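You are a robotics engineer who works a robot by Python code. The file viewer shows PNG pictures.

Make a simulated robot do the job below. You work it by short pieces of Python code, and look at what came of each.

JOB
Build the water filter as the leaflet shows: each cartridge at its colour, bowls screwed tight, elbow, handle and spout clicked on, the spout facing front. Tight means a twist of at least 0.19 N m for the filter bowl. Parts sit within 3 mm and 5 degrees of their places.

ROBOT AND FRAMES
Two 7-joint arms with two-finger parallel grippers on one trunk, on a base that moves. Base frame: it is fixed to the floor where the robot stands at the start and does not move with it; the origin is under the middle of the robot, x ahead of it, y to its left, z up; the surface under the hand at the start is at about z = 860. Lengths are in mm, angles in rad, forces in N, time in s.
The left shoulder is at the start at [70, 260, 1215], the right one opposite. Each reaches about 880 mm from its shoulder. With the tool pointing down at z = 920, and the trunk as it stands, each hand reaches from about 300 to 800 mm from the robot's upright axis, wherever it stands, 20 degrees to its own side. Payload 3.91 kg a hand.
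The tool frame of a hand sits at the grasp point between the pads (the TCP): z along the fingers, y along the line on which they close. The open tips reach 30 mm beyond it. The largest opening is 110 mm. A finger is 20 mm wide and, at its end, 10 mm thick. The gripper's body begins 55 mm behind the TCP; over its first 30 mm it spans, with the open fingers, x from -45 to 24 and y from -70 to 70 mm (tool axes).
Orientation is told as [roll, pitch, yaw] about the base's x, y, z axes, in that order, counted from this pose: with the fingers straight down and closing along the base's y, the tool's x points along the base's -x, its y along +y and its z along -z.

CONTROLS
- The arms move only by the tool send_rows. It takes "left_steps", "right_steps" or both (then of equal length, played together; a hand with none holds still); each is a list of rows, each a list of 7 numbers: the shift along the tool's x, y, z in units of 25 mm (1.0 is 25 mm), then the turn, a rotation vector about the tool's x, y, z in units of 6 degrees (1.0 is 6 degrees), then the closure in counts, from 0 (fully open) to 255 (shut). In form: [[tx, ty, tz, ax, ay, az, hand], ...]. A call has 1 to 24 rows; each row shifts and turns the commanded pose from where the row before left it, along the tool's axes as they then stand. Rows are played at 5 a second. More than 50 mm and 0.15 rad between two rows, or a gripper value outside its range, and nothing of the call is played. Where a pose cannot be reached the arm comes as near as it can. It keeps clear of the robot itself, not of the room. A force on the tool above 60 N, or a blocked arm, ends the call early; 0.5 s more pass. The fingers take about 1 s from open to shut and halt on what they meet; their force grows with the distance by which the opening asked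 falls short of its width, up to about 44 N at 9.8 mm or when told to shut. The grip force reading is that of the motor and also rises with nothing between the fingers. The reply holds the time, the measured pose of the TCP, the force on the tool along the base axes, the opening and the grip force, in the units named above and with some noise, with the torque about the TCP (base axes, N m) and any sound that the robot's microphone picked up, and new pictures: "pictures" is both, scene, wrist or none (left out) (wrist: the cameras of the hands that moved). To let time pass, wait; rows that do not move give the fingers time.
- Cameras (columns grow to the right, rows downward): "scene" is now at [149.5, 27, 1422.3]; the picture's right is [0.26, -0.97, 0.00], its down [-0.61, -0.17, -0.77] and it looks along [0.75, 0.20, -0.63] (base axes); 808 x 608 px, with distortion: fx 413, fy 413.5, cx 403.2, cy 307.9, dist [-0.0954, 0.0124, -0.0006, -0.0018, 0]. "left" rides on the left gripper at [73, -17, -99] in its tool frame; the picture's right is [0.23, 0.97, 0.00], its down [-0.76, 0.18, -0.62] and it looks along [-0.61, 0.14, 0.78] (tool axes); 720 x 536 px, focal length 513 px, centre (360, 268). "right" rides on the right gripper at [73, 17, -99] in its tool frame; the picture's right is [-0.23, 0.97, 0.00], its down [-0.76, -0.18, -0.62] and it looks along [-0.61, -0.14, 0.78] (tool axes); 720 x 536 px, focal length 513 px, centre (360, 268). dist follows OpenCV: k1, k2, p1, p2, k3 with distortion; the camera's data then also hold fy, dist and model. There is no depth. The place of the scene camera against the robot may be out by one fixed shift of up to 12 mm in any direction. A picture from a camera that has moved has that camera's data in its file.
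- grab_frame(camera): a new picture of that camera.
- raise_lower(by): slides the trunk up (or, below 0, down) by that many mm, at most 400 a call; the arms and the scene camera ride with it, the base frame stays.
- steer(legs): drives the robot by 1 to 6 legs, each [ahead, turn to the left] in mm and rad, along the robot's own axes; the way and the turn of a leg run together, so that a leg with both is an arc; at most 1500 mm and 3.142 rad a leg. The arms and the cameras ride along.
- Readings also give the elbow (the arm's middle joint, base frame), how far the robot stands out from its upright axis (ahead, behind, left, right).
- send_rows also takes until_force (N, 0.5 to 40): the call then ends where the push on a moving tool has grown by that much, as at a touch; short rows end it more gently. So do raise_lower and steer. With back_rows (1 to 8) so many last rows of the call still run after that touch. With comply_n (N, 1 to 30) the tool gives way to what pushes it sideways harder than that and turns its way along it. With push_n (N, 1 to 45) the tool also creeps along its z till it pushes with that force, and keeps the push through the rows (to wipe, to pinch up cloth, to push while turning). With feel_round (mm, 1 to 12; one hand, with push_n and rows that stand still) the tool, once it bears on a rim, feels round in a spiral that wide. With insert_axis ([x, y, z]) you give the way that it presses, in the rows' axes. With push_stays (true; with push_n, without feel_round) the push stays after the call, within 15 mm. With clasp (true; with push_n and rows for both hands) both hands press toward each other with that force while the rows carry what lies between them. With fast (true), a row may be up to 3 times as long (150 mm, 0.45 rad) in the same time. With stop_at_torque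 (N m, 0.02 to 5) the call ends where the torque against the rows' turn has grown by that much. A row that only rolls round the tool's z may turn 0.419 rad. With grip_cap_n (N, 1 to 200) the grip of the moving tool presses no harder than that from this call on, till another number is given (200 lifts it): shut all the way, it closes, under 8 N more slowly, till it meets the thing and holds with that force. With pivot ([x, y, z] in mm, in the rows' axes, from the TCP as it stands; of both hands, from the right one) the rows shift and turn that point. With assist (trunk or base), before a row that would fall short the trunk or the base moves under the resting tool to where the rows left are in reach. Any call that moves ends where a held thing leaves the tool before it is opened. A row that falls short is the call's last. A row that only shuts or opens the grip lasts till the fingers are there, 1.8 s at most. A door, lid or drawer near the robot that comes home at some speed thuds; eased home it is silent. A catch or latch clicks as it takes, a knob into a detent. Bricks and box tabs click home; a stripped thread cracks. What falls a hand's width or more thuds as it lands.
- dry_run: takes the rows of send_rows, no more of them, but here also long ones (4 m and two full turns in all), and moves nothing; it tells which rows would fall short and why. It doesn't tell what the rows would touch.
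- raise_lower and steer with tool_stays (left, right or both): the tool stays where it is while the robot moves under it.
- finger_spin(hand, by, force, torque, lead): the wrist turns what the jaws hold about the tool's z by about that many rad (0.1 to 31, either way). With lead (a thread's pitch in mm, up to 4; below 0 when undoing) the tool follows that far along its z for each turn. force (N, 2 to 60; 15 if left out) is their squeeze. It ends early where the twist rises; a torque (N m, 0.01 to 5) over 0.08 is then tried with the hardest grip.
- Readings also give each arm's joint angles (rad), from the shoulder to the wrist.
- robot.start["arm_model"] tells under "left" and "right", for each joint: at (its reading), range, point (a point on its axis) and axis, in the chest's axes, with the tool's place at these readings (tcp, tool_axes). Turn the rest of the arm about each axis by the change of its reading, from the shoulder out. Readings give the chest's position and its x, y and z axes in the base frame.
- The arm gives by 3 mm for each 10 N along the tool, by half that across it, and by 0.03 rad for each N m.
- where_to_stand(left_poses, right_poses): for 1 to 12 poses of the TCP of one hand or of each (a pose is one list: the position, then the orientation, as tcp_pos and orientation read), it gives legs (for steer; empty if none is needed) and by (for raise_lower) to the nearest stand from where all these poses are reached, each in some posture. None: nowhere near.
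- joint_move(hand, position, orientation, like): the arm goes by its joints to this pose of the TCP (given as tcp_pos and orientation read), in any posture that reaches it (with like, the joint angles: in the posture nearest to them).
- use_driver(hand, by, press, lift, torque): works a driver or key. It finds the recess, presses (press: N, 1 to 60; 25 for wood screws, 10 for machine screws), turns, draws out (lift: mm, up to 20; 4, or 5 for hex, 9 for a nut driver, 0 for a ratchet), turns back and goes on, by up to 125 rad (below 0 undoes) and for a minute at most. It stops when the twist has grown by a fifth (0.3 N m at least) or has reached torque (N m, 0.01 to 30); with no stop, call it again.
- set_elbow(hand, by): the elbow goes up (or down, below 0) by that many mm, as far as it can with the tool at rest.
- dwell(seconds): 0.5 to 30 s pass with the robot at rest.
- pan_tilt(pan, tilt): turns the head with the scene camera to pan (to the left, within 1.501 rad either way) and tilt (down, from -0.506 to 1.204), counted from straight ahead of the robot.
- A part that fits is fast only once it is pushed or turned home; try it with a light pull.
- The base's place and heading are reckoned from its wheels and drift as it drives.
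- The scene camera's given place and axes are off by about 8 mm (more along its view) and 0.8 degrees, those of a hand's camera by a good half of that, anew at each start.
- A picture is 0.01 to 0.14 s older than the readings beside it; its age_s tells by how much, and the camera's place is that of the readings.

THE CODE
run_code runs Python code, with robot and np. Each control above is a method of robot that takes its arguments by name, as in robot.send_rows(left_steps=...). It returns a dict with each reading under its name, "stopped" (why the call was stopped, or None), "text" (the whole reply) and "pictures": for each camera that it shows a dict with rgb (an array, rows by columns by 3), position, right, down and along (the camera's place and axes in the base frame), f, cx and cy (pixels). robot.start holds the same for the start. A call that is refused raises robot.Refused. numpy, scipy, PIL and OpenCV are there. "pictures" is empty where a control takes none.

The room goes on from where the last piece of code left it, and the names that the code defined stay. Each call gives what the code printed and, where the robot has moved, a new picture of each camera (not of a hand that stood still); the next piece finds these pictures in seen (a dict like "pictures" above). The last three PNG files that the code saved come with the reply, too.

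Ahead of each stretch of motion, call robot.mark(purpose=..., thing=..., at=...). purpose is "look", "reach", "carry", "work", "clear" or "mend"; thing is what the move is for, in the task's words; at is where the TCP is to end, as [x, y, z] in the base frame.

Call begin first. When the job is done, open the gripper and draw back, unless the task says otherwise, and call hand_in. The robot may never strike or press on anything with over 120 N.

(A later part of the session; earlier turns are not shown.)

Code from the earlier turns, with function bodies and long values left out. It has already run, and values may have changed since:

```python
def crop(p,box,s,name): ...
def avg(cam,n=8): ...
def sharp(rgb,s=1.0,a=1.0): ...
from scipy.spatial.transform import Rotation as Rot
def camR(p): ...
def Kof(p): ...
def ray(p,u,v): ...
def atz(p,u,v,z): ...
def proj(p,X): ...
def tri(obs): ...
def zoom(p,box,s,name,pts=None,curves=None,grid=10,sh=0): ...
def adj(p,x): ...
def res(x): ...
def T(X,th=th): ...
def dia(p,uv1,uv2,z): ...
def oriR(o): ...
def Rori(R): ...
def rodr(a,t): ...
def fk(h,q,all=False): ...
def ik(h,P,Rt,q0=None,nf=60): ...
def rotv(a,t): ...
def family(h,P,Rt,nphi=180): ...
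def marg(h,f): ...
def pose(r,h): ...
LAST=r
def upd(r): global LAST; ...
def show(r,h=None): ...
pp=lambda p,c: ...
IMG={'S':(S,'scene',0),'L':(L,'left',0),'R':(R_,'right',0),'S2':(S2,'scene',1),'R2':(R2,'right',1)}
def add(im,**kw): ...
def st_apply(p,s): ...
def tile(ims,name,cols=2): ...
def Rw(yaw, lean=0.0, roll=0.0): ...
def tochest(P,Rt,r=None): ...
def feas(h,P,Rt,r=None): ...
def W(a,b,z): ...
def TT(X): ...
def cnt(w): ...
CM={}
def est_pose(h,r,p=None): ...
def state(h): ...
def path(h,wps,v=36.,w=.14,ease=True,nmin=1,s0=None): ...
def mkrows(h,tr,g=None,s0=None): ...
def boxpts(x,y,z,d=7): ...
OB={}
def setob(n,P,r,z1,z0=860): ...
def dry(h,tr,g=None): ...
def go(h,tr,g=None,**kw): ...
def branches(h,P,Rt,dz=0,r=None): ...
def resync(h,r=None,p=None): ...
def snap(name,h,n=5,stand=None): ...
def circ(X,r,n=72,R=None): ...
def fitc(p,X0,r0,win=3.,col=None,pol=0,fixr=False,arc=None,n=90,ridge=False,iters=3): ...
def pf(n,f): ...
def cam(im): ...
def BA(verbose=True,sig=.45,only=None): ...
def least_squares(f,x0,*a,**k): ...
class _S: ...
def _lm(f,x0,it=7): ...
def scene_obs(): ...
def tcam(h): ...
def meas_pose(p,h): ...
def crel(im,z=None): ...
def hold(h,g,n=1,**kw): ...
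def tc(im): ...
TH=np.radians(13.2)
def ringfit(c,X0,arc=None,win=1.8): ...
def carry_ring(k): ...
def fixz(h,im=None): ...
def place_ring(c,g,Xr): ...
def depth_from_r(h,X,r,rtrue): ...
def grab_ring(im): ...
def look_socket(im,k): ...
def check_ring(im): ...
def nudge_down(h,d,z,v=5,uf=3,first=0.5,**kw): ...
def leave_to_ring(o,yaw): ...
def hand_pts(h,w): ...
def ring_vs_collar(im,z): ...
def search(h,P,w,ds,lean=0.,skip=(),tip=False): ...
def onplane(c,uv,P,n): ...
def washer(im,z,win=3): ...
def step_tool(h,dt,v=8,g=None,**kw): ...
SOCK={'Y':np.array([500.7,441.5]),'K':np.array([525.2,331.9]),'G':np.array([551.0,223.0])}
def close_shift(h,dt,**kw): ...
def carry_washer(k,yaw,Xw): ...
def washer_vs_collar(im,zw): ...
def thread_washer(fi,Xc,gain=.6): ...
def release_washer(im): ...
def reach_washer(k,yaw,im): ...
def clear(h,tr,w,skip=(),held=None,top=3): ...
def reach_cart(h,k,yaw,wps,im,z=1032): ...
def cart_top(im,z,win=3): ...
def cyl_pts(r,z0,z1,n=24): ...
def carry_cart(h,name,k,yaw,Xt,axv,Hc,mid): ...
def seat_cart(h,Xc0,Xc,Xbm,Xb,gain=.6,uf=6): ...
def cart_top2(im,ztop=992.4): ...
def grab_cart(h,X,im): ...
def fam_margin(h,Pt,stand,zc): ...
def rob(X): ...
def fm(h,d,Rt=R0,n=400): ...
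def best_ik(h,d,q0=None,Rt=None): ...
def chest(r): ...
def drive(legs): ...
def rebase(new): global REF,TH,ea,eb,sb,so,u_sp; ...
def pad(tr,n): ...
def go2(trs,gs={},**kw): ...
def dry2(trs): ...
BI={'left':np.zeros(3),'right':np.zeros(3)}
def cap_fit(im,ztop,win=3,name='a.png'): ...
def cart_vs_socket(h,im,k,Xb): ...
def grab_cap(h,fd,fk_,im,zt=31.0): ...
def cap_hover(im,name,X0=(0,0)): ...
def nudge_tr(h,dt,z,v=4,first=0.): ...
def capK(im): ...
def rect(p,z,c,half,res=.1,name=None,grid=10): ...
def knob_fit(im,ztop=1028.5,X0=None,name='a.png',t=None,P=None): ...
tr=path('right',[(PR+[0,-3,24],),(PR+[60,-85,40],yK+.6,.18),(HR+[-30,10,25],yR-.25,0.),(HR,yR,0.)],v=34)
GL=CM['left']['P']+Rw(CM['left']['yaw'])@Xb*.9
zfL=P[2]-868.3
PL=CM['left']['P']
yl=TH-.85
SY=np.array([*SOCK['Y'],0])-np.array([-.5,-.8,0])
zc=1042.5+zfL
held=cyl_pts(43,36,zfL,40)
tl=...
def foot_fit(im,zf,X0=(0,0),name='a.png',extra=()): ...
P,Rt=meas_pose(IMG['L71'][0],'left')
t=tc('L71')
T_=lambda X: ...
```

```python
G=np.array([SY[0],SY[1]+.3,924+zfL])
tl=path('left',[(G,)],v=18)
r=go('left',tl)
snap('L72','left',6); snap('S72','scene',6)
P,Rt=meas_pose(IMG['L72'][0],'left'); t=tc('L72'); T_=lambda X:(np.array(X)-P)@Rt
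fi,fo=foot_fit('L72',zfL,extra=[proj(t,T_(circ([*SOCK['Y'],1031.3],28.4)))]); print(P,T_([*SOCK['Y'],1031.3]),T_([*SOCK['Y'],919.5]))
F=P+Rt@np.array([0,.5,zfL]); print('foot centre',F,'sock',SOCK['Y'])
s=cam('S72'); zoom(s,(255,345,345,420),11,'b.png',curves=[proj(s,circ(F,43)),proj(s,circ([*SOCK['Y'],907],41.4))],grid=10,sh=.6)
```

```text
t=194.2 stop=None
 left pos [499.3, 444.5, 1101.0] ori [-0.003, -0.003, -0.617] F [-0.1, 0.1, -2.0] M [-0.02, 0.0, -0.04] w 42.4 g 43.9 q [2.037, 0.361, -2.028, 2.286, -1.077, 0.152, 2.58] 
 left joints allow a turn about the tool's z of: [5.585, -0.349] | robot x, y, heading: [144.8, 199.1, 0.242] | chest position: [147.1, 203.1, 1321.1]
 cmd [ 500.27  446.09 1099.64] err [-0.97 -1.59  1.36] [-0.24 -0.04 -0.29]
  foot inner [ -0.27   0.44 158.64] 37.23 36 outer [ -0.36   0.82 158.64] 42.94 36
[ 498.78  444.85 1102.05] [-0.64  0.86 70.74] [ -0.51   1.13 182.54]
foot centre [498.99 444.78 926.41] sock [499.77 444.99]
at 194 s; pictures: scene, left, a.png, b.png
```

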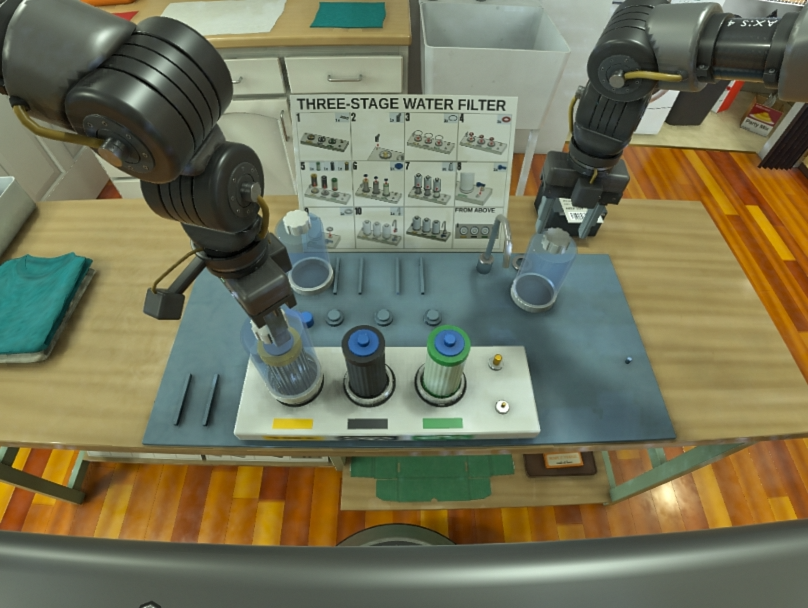

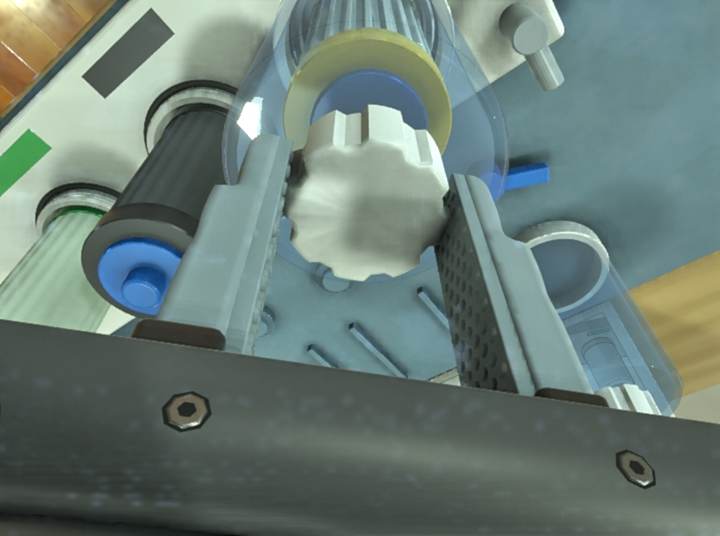

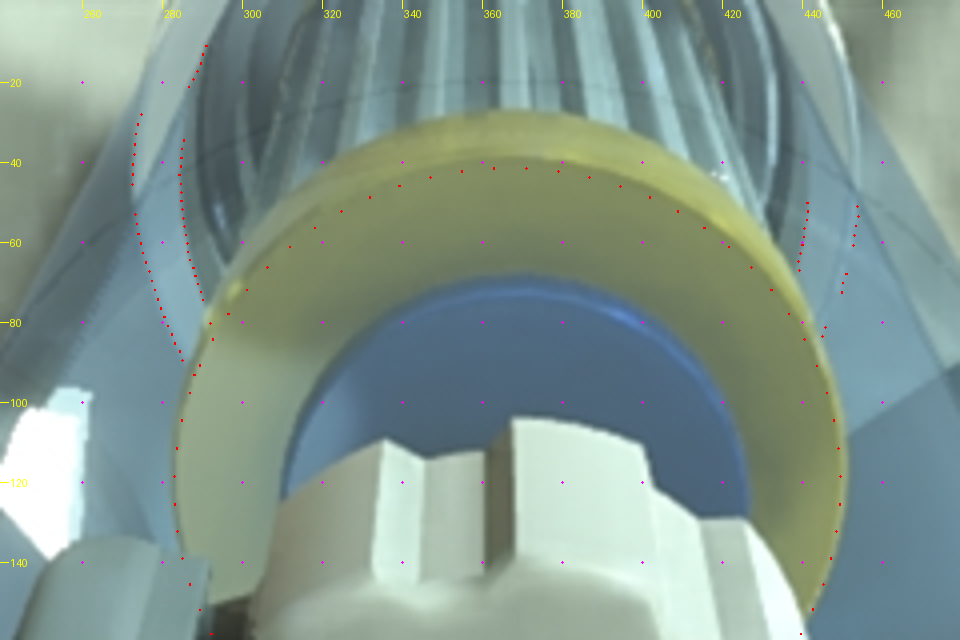

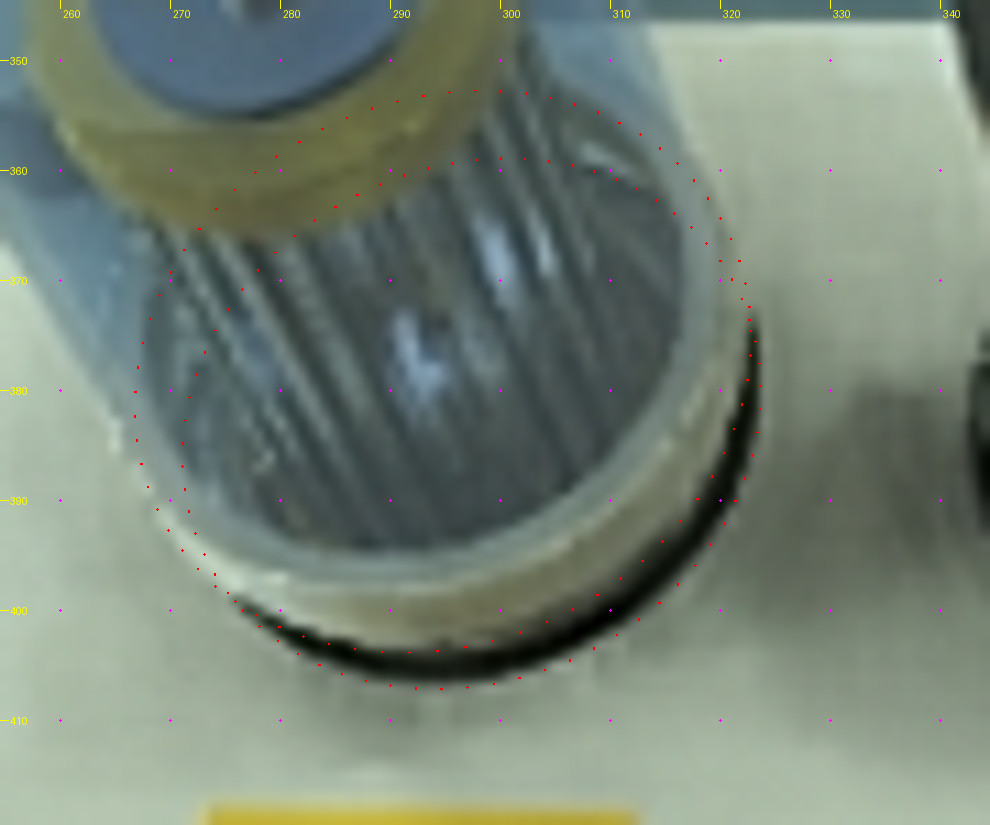

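```python
d=Rw(CM['left']['yaw'])@np.array([.4,.45,0])
r=nudge_down('left',d,908+zfL,v=4,uf=5,first=-1)
snap('L73','left',6); snap('S73','scene',6)
P,Rt=meas_pose(IMG['L73'][0],'left'); t=tc('L73'); T_=lambda X:(np.array(X)-P)@Rt
fi,fo=foot_fit('L73',zfL,extra=[proj(t,T_(circ([*SOCK['Y'],1031.3],28.4)))]); print(P,T_([*SOCK['Y'],1031.3]),T_([*SOCK['Y'],919.5]))
F=P+Rt@np.array([0,.5,zfL]); print('foot centre',F,'sock',SOCK['Y'])
s=cam('S73'); zoom(s,(255,345,345,420),11,'b.png',curves=[proj(s,circ(F,43)),proj(s,circ([*SOCK['Y'],907],41.4))],grid=10,sh=.6)
```

```text
t=195.7 stop=stopped in row 5 (left hand): the force on the tool changed by as much as was asked; the commanded pose now lies on the row's line, as far along as the tool got
 left pos [500.3, 445.5, 1093.0] ori [-0.001, -0.005, -0.617] F [-0.8, 1.3, -2.3] M [0.0, 0.07, -0.02] w 42.4 g 43.7 q [2.012, 0.358, -2.035, 2.281, -1.079, 0.124, 2.574] 
 left joints allow a turn about the tool's z of: [5.585, -0.349] | robot x, y, heading: [144.8, 199.1, 0.242] | chest position: [146.9, 202.8, 1321.0] | stopped in row 5 (left hand): the force on the tool changed by as much as was asked; the commanded pose now lies on the row's line, as far along as the tool got
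 cmd [ 500.2   446.68 1083.64] err [ 0.1  -1.18  9.36] [-0.21 -0.2  -0.29]
z now 1092.9689218607477
  foot inner [ -0.     0.07 158.64] 37.23 40 outer [ -0.53   0.44 158.64] 42.88 41
[ 499.57  445.3  1093.13] [-0.09 -0.12 61.83] [  0.39  -0.07 173.63]
foot centre [500.42 445.22 917.49] sock [499.77 444.99]
at 196 s; pictures: scene, left, a.png, b.png
```

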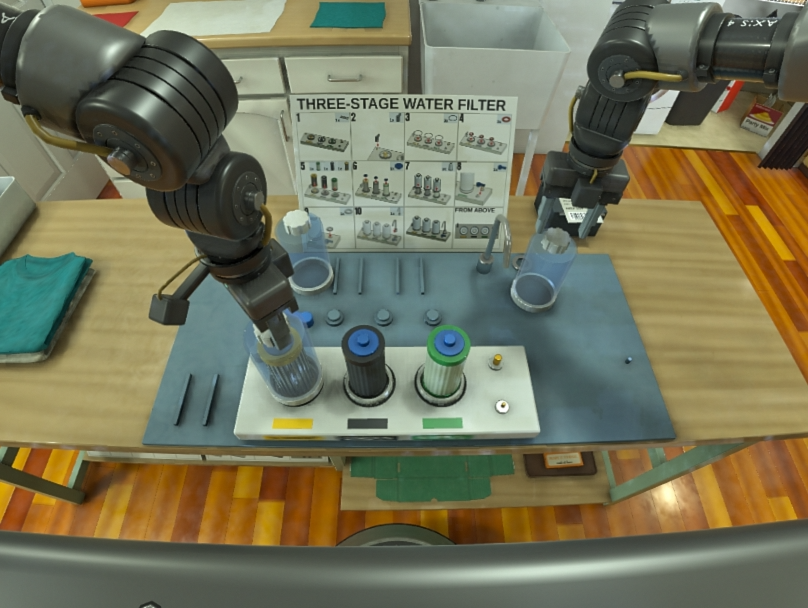

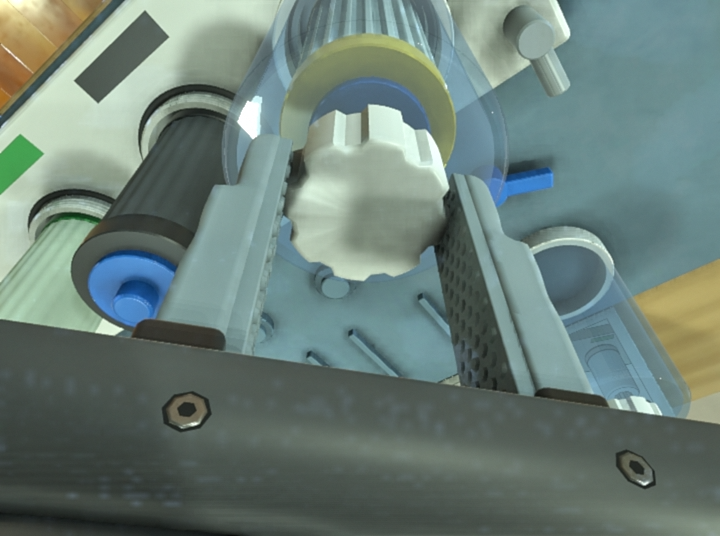

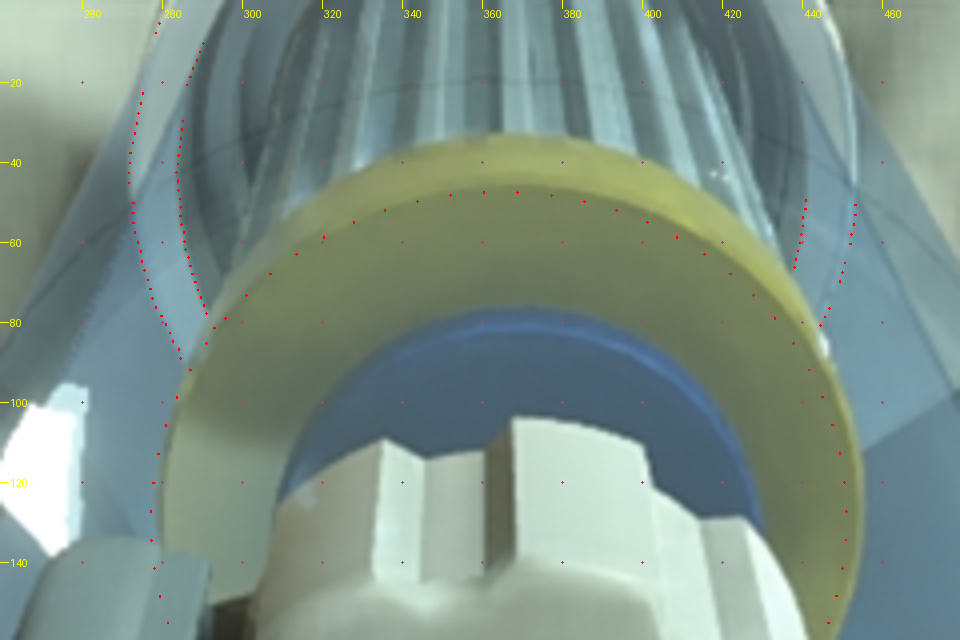

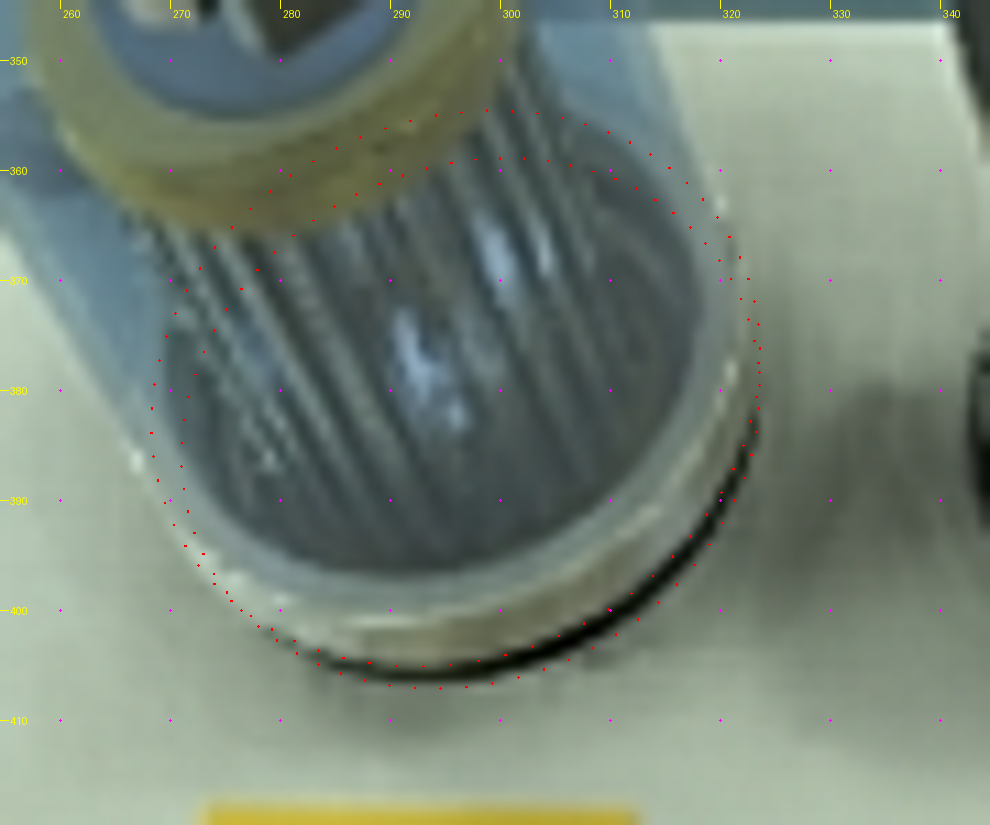

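```python
def roll_rows(ang,step=.4,g=255,dz=0.):
    n=int(np.ceil(abs(ang)/step))+1; w=np.ones(n); w[0]=w[-1]=.5; a=ang*w/w.sum()
    return [[0,0,float(dz*x/ang/25),0,0,float(x/np.radians(6)),float(g)] for x in a]
z0=meas_pose(IMG['L73'][0],'left')[0][2]; q0=LAST['left_joint angles'][6]
robot.mark(purpose='work',thing='filter bowl',at=[500,445,1085])
r=upd(robot.send_rows(left_steps=roll_rows(5.3),push_n=6,stop_at_torque=.15,grip_cap_n=25)); show(r,'left')
snap('L74','left',4); P,Rt=meas_pose(IMG['L74'][0],'left'); print(P,z0-P[2],q0-r['left_joint angles'][6])
Xk,Rk,ph,fi,fo=knob_fit('L74',ztop=P[2]-15.4)
```

```text
t=199.2 stop=None
 left pos [500.5, 444.8, 1090.3] ori [-0.002, 0.002, 0.37] F [0.4, 0.8, 2.5] M [0.01, 0.02, 0.04] w 42.5 g 26.7 q [1.929, 0.387, -1.925, 2.274, -1.194, 0.122, -2.73] 
 left joints allow a turn about the tool's z of: [0.175, -5.585] | robot x, y, heading: [144.8, 199.1, 0.242] | chest position: [146.6, 200.7, 1320.6]
[ 499.51  445.3  1090.43] 2.702970160852601 5.304
left [ 499.51  445.3  1090.43] knob [-0.19 -0.01 15.4 ] R 21.79 phase -0.2 deg depth 2.13 inl 106 if R=21: [ 2.34 -0.67 11.38]
  foot expected [ -0.74   0.34 205.12] inner [ -6.66   1.65 205.12] 34.78 31 outer [ -7.27   1.42 205.12] 43.74 17
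at 199 s; pictures: scene, left, a.png
```

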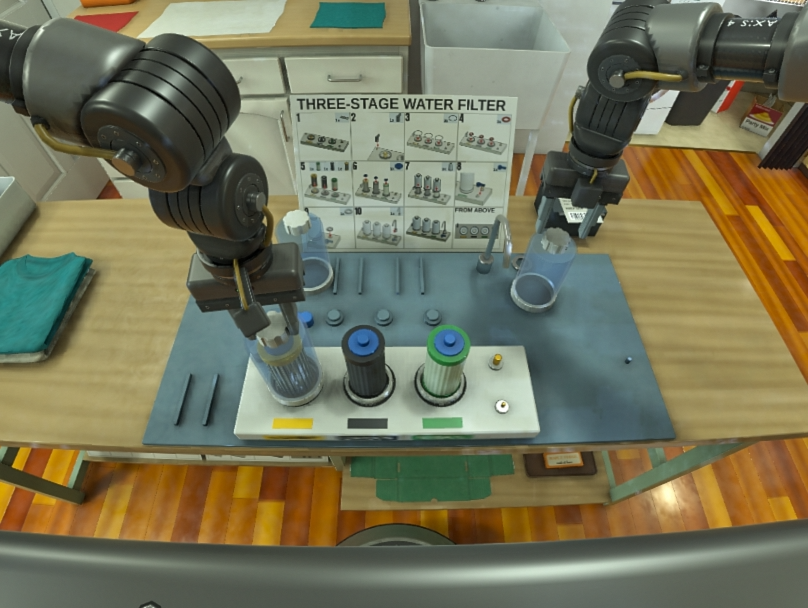

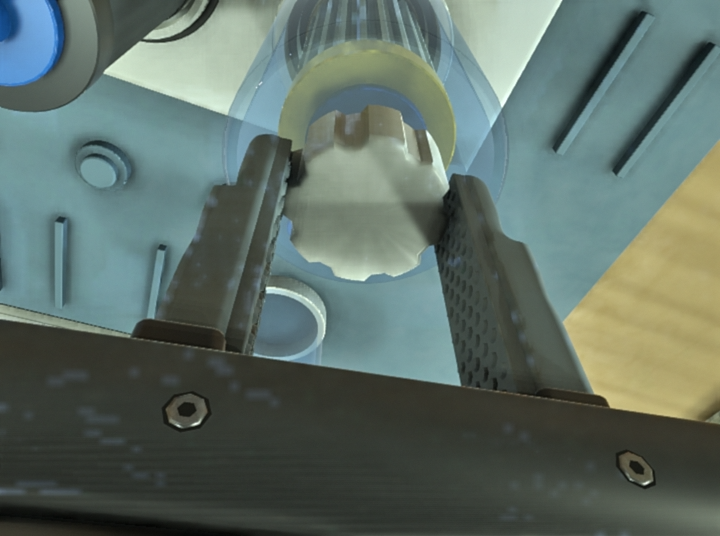

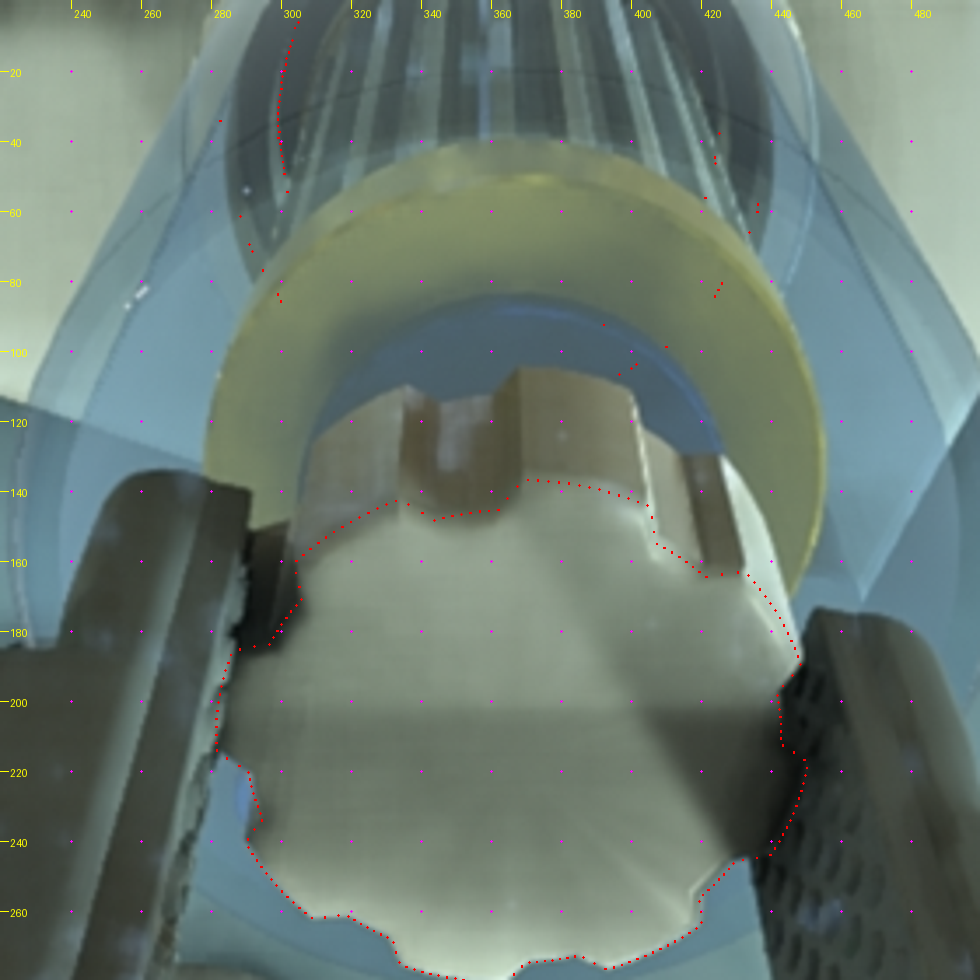

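```python
t0=LAST['clock']
r=upd(robot.finger_spin(hand='left',by=19,force=15,torque=.27,lead=3)); show(r,'left'); print(r['clock']-t0)
snap('L75','left',4); snap('S75','scene',6); P,Rt=meas_pose(IMG['L75'][0],'left'); print(P)
Xk,Rk,ph,fi,fo=knob_fit('L75',ztop=P[2]-15.4)
s=cam('S75'); zoom(s,(255,345,345,420),11,'b.png',curves=[proj(s,circ([*SOCK['Y'],908.5],43))],grid=10,sh=.6)
```

```text
t=267.2 stop=the twist at the wrist rose to the torque asked for
 left pos [498.9, 445.1, 1083.3] ori [0.019, -0.004, -2.774] F [0.0, -0.2, 0.0] M [0.01, 0.01, -0.03] w 64.6 g 0.0 q [1.698, 0.442, -1.621, 2.272, -1.48, 0.086, 0.394] 
 robot x, y, heading: [144.8, 199.1, 0.242] | chest position: [147.0, 200.9, 1320.6] | fingers rolled: 13.282 | strokes: 7 | stopped: the twist at the wrist rose to the torque asked for
68.0
[ 499.6   445.24 1083.56]
left [ 499.6   445.24 1083.56] knob [-1.3  -0.26 15.4 ] R 21.24 phase 3.4 deg depth 2.10 inl 138 if R=21: [-0.49 -0.46 14.12]
  foot expected [ -0.64  -3.63 198.23] inner [  3.5   -5.18 198.23] 36.21 12 outer [  5.38  -6.12 198.23] 43.58 18
at 267 s; pictures: scene, left, a.png, b.png
```

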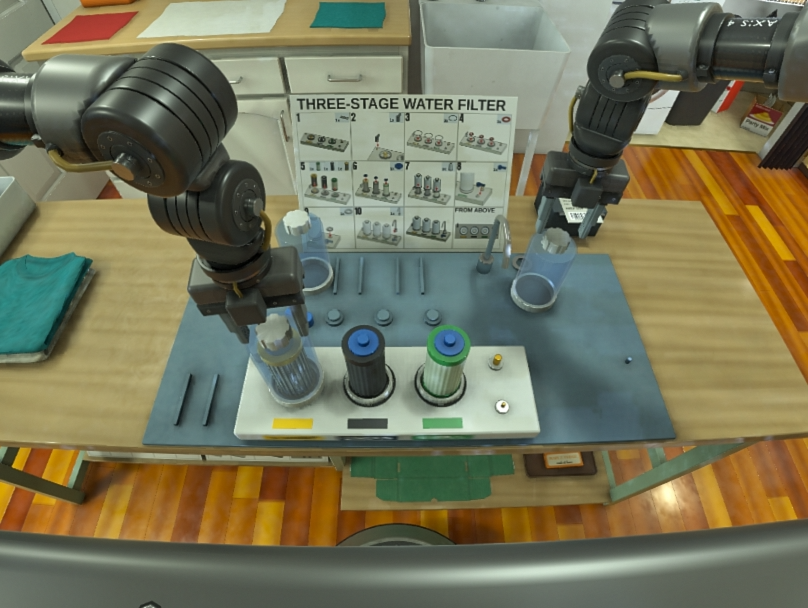

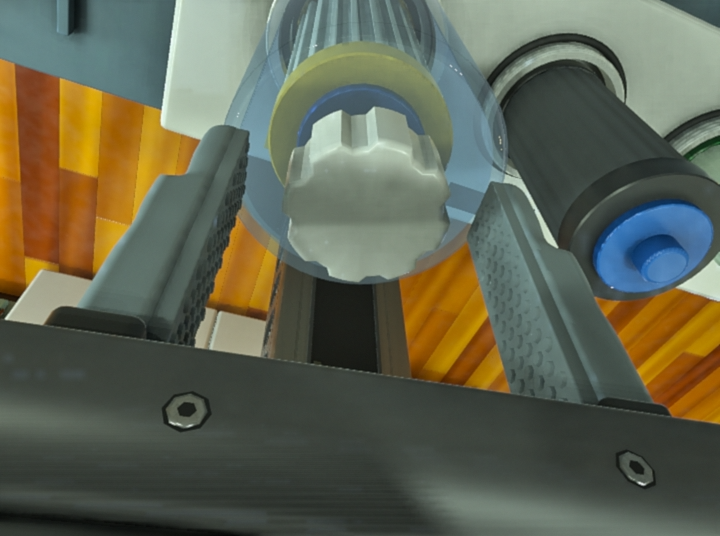

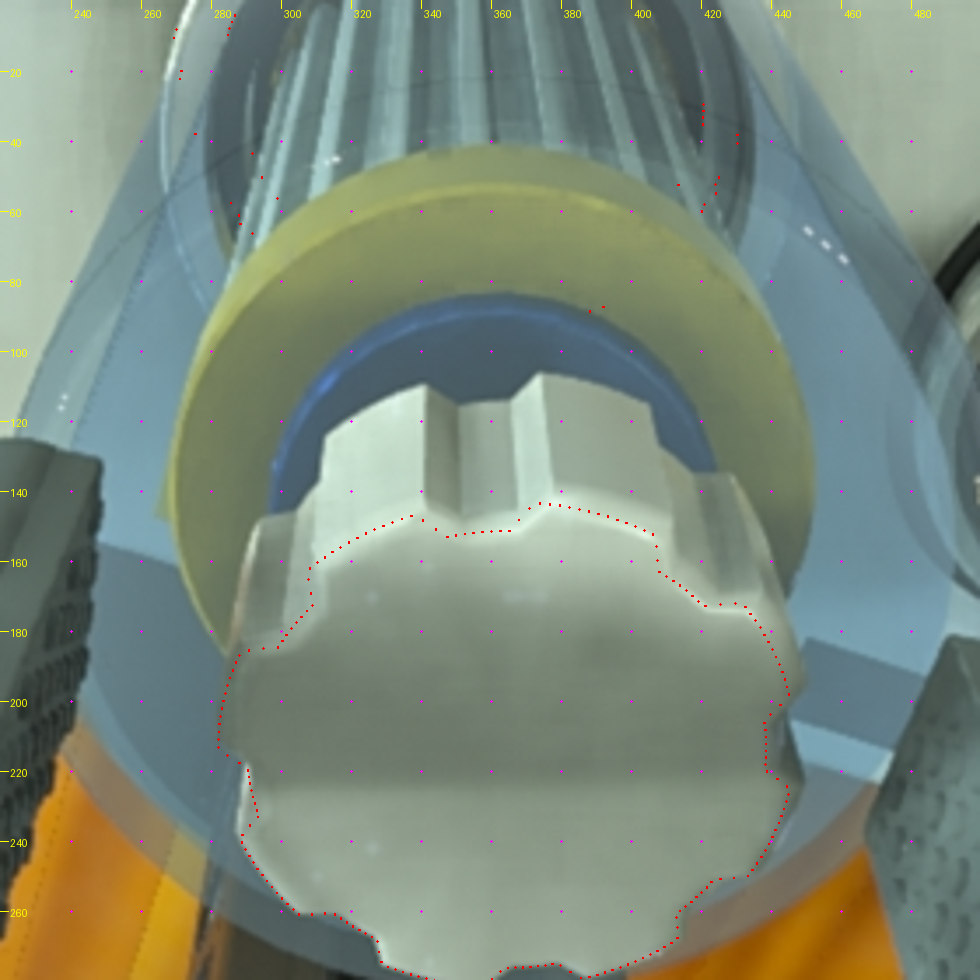

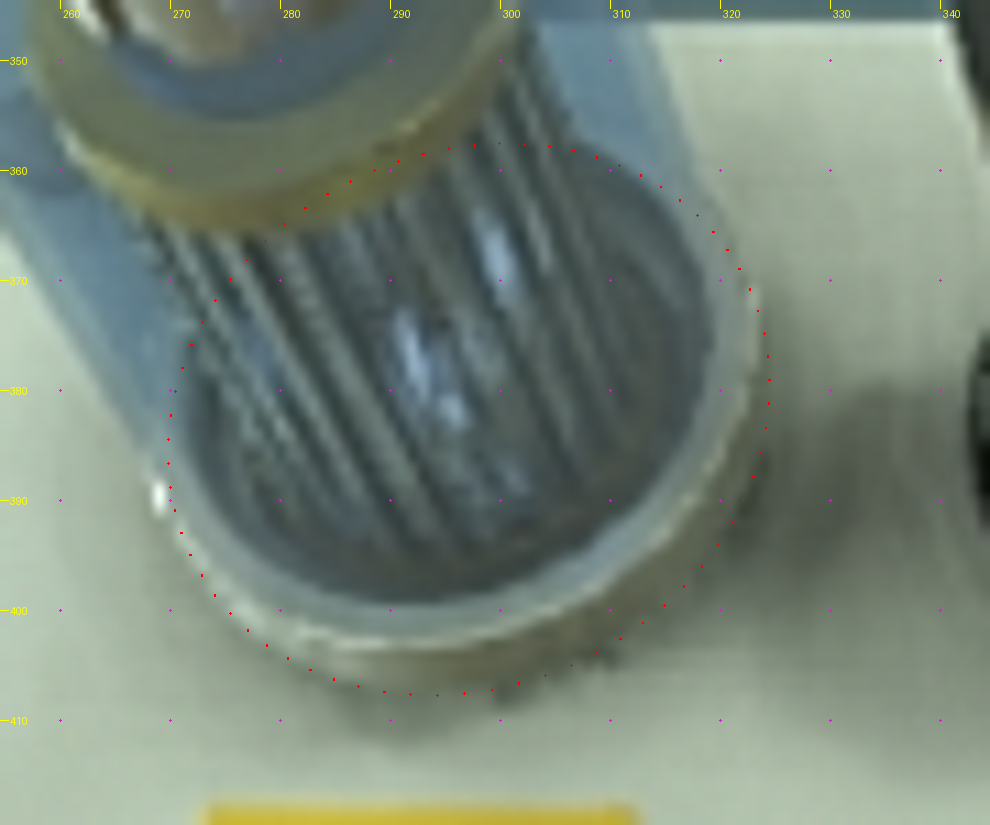

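```python
def mkrows(h,tr,g=None,s0=None):
    R=CM[h].get('R') if s0 is None else None
    s0=state(h) if s0 is None else s0; g0=CM[h]['g']; n=len(tr)
    gs=np.full(n,g0) if g is None else (np.full(n,g) if np.isscalar(g) else np.array(g))
    rows=[]; P=s0[:3]
    if R is None: R=Rw(s0[3],s0[4])
    for s,gg in zip(tr,gs):
        R2=Rw(s[3],s[4]); rows.append([*(R.T@(s[:3]-P)/25),*(Rot.from_matrix(R.T@R2).as_rotvec()/np.radians(6)),gg]); P=s[:3];R=R2
    return [[float(x) for x in r] for r in rows],gs
RB={'left':np.radians([-.15,0,-.2]),'right':np.radians([0,.05,-.15])}
def full_sync(h,im,yaw_near,g=None):
    P,Rt=meas_pose(IMG[im][0],h); Rc=Rot.from_rotvec(-RB[h]).as_matrix()@Rt
    y=np.arctan2(-Rc[1,0],-Rc[0,0]); y+=2*np.pi*np.round((yaw_near-y)/(2*np.pi))
    CM[h]=dict(P=P-BI[h],yaw=y,lean=0.,g=cnt(LAST[h+'_width']) if g is None else g,R=Rc); print('sync',h,CM[h]['P'],y,np.degrees(Rot.from_matrix(Rc@Rw(y).T).as_rotvec()))
BI['left']=np.array([-.7,-1.2,.5]); BI['right']=np.array([-.8,-.8,0])
full_sync('left','L75',-2.77)
for k in('cartY','capY','capYk'): OB.pop(k)
setob('bY',SOCK['Y'],43,1049); setob('bYk',SOCK['Y'],22,1068)
PL=CM['left']['P']; HM=np.array([*OB['bowlM'][:2],1067])-BI['left']; yM=TH-1.55
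tl=path('left',[(PL+[0,0,30],),(PL+[70,20,32],CM['left']['yaw']+.55),(HM+[-25,-7,22],yM-.15),(HM,yM)],v=34)
print(len(tl),clear('left',tl[2:],62,top=4))
snap('R75','right',5); XkR,RkR,phR,fiR,foR=knob_fit('R75',name='b.png')
XR=np.array([(XkR[0]+fiR['X'][0])/2,XkR[1],0]); GR=CM['right']['P']+Rw(CM['right']['yaw'])@XR*.8; GR[2]=1043
yR2=CM['right']['yaw']-phR+np.pi/4
tr=path('right',[(GR+[0,0,12],yR2-.2),(GR,yR2)],v=7); print(len(tr),XR,yR2-TH,clear('right',tr,56,top=4))
print(dry2({'left':tl,'right':tr}))
```

```text
sync left [ 500.3   446.44 1083.06] -2.771326511234724 [-0.91 -0.19  0.  ]
14 [('bowlMk', (10, 11)), ('bYk', (18, 0)), ('bowlM', (24, 11)), ('bY', (36, 1))]
right [ 793.36   80.87 1068.41] knob [-0.46 -1.38 39.91] R 21.42 phase 12.5 deg depth 1.99 inl 88 if R=21: [ 0.89 -1.02 37.23]
  foot expected [ -0.42  -1.98 183.11] inner [ -1.17  -1.81 183.11] 37.05 71 outer [ -0.67  -1.82 183.11] 42.91 68
7 [-0.81 -1.38  0.  ] 3.5676133935294256 [('bowlR', (1, 6)), ('bowlRk', (5, 2)), ('spout4', (34, 3)), ('spout5', (34, 5))]
every row is in reach
at 267 s; pictures: scene, b.png
```

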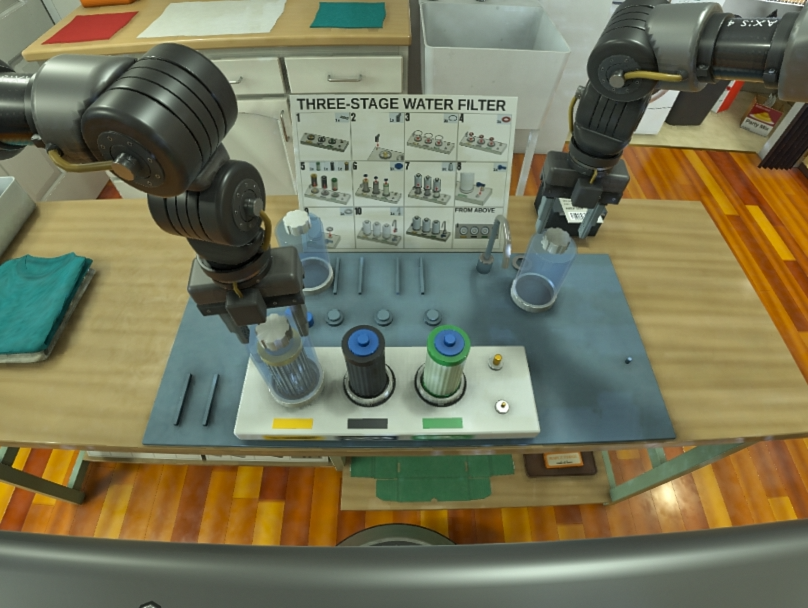

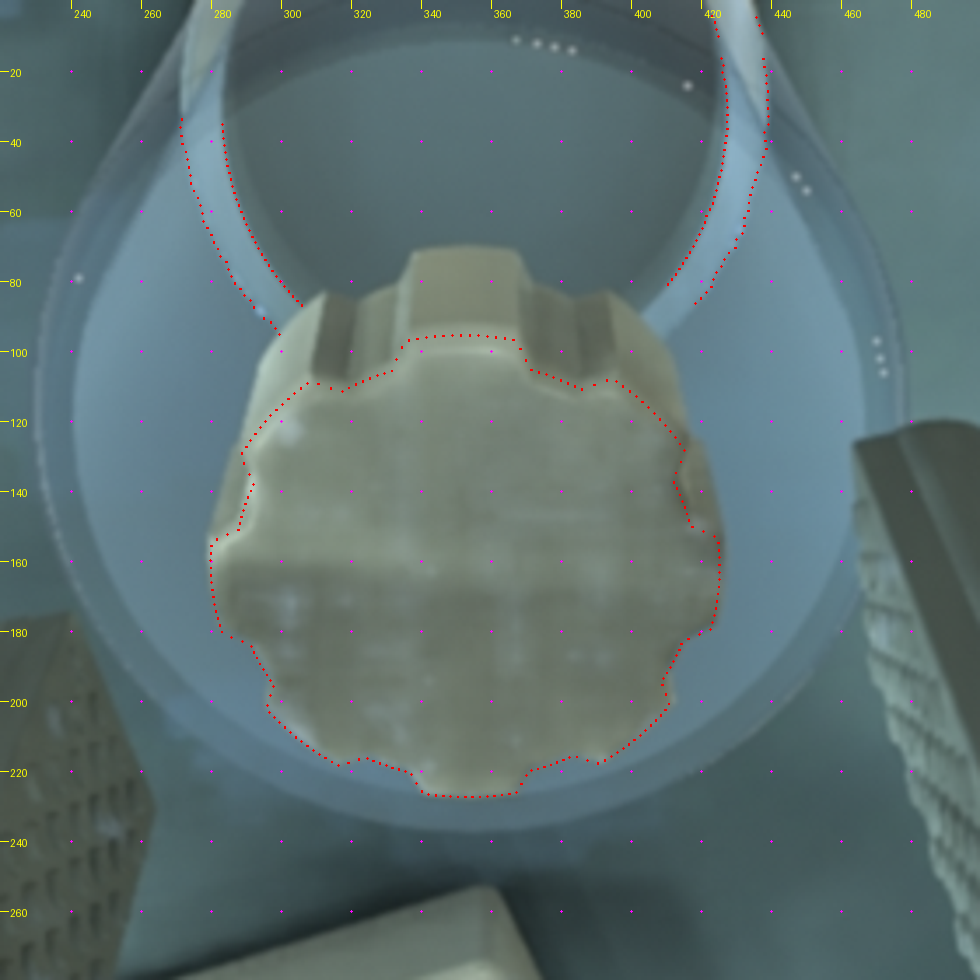

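```python
robot.mark(purpose='reach',thing='filter bowls',at=[float(x) for x in GR])
r=go2({'left':tl,'right':tr},{'left':cnt(60),'right':np.linspace(cnt(60),cnt(54),len(tr))})
snap('L76','left',5); snap('R76','right',5)
XkM,RkM,phM,fiM,foM=knob_fit('L76')
XkR,RkR,phR,fiR,foR=knob_fit('R76',name='b.png')
```

```text
t=270.5 stop=None
 left pos [731.4, 512.4, 1066.5] ori [0.0, -0.008, -1.32] F [1.0, -0.7, 0.3] M [-0.01, -0.01, -0.01] w 59.7 g 0.1 q [1.791, 0.159, -2.094, 1.107, -1.215, 0.414, 0.981]
 right pos [792.8, 81.3, 1044.9] ori [0.005, -0.001, -2.481] F [0.0, -0.9, 0.9] M [0.02, -0.01, -0.01] w 54.5 g 0.0 q [1.85, 0.422, -2.206, 1.436, -1.093, 0.316, -0.986] 
 left joints allow a turn about the tool's z of: [4.189, -2.094] | right joints allow a turn about the tool's z of: [4.014, -2.094] | robot x, y, heading: [144.8, 199.1, 0.242] | chest position: [146.9, 200.8, 1320.7]
left err [-1.26 -1.19  0.  ] [-0.44 -0.12 -0.46]
right err [-0.58 -2.73  1.9 ] [-0.26 -0.13 -0.2 ]
left [ 731.56  511.24 1066.45] knob [ 1.98 -1.27 37.95] R 21.62 phase 1.1 deg depth 2.11 inl 177 if R=21: [ 3.93 -1.75 34.12]
  foot expected [  3.23  -1.3  181.15] inner [  2.52  -1.32 181.15] 37.04 73 outer [  2.92  -1.32 181.15] 42.74 67
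right [ 792.72   81.6  1044.69] knob [ 0.08 -0.02 16.19] R 21.23 phase -0.8 deg depth 2.17 inl 106 if R=21: [ 0.82  0.16 14.96]
  foot expected [  0.18  -0.77 159.39] inner [ -0.26  -0.52 159.39] 37.00 78 outer [  0.27  -0.63 159.39] 42.93 81
at 271 s; pictures: scene, right, left, a.png, b.png
```

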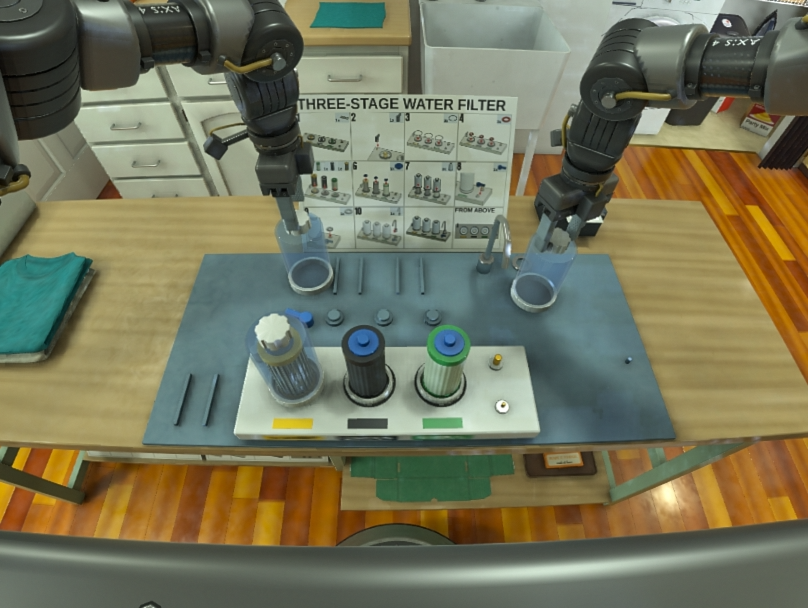

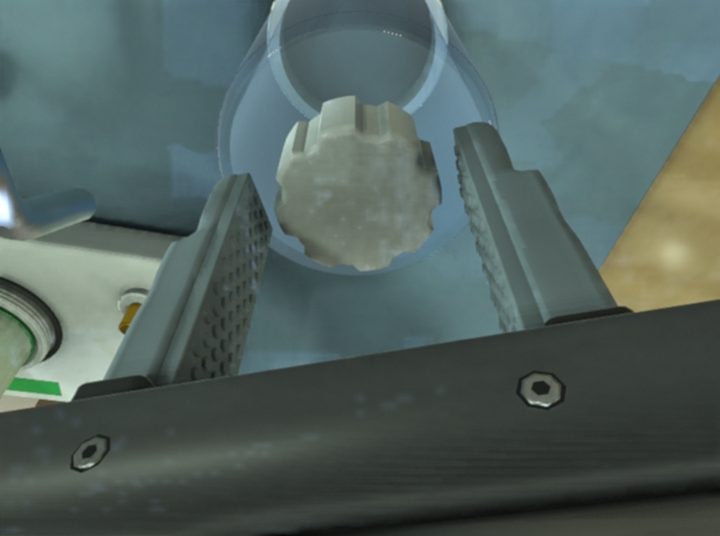

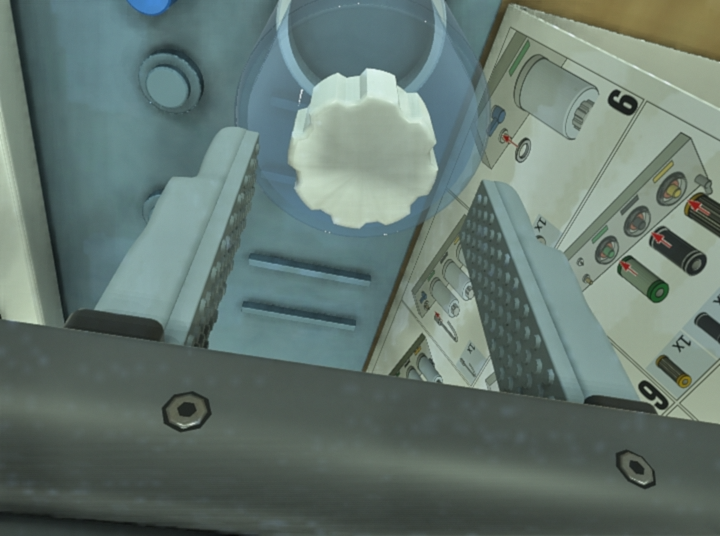

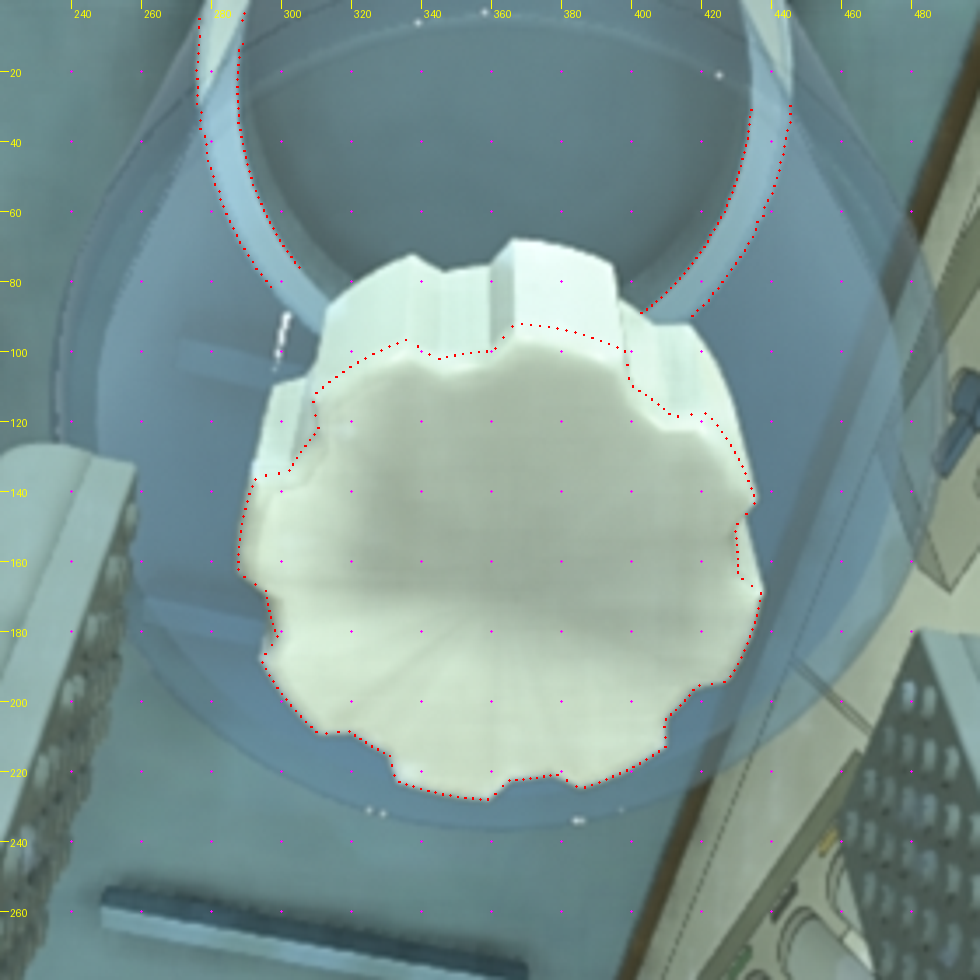

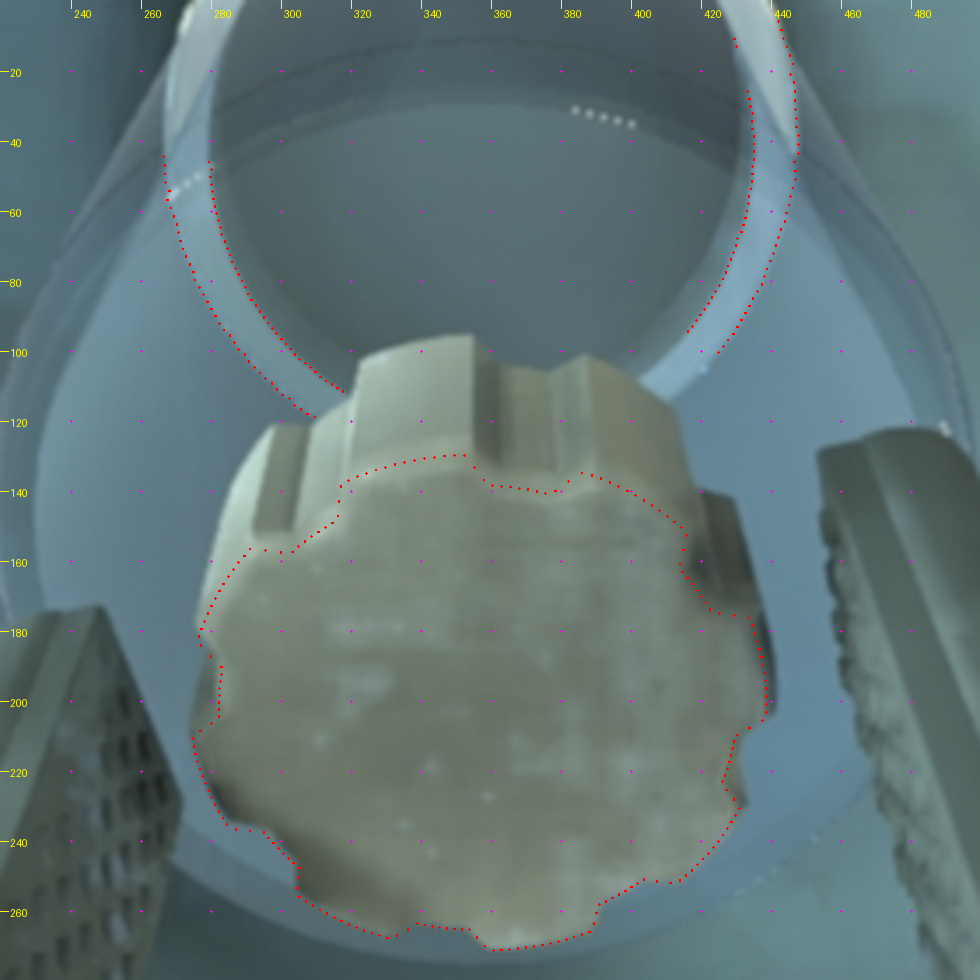

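```python
CM['left']['R']=Rot.from_rotvec(np.radians([-.3,-.1,0])).as_matrix()@Rw(CM['left']['yaw'])
GM=CM['left']['P']+Rw(CM['left']['yaw'])@np.array([2.0,-1.3,0])*.85; GM[2]=1043
tl=path('left',[(GM+[0,0,14],),(GM,)],v=8)
r=go2({'left':tl,'right':np.array([state('right')]*len(tl))},{'left':np.linspace(cnt(60),cnt(54),len(tl)),'right':255},grip_cap_n=200)
snap('L77','left',5); snap('R77','right',5)
XkM,RkM,phM,fiM,foM=knob_fit('L77')
XkR,RkR,phR,fiR,foR=knob_fit('R77',name='b.png')
P,Rt=meas_pose(IMG['R77'][0],'right'); zfR=P[2]-868.3; print('foot at tool z',zfR)
OB.pop('bowlR');OB.pop('bowlRk')
PR=CM['right']['P']; y0=CM['right']['yaw']; yG=TH+6.25
SG=np.array([*SOCK['G'],0])-np.array([-.8,-.8,0]); zc=1042.5+zfR
tr=path('right',[(PR+[0,0,35],y0),(PR+[-8,-4,130],y0+.65),(np.array([720,95,zc+18]),y0+1.35),(np.array([620,165,zc+18]),y0+2.1),(SG+[3,-3,zc+10],yG),(SG+[0,0,zc+2],yG)],v=34,w=.145)
held=cyl_pts(43,36,zfR,40)
print(len(tr),clear('right',tr,43,held=held,top=6)); print(dry('right',tr))
```

```text
t=272.4 stop=None
 left pos [732.4, 512.0, 1043.4] ori [0.0, 0.004, -1.321] F [0.0, 0.0, -0.3] M [0.01, 0.01, -0.02] w 53.7 g 0.0 q [1.751, 0.154, -2.103, 1.093, -1.196, 0.384, 0.981]
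 right pos [793.2, 81.3, 1044.6] ori [0.005, -0.001, -2.481] F [-0.9, -0.8, 0.7] M [-0.01, -0.04, -0.02] w 41.8 g 44.3 q [1.848, 0.421, -2.208, 1.433, -1.093, 0.316, -0.988] 
 left joints allow a turn about the tool's z of: [4.189, -2.094] | right joints allow a turn about the tool's z of: [4.014, -2.094] | robot x, y, heading: [144.8, 199.1, 0.242] | chest position: [146.9, 200.9, 1320.6]
left err [ 1.25 -2.95  0.4 ] [ 0.22  0.06 -0.52]
right err [-0.18 -2.73  1.6 ] [-0.26 -0.13 -0.2 ]
left [ 731.93  512.12 1043.55] knob [ 0.68 -0.28 15.05] R 21.46 phase 0.9 deg depth 2.09 inl 151 if R=21: [ 2.18 -0.66 12.65]
  foot expected [  0.31  -0.26 158.25] inner [  0.24  -0.38 158.25] 37.10 82 outer [  0.69  -0.37 158.25] 42.84 81
right [ 793.08   81.44 1044.06] knob [ 6.32 -1.5  15.56] R 25.79 phase 18.5 deg depth -1.86 inl 63 if R=21: [17.88  1.9  -5.38]
  foot expected [  6.48  -2.29 158.76] inner [  4.45  -1.49 158.76] 36.71 37 outer [  0.18  -0.89 158.76] 42.93 81
foot at tool z 175.75861537606374
23 [('capGk', (16, 19)), ('cartG', (19, 22)), ('capG', (22, 20)), ('spout6', (27, 9)), ('spout5', (28, 9)), ('spout4', (34, 9))]
every row is in reach
at 272 s; pictures: scene, right, left, a.png, b.png
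```

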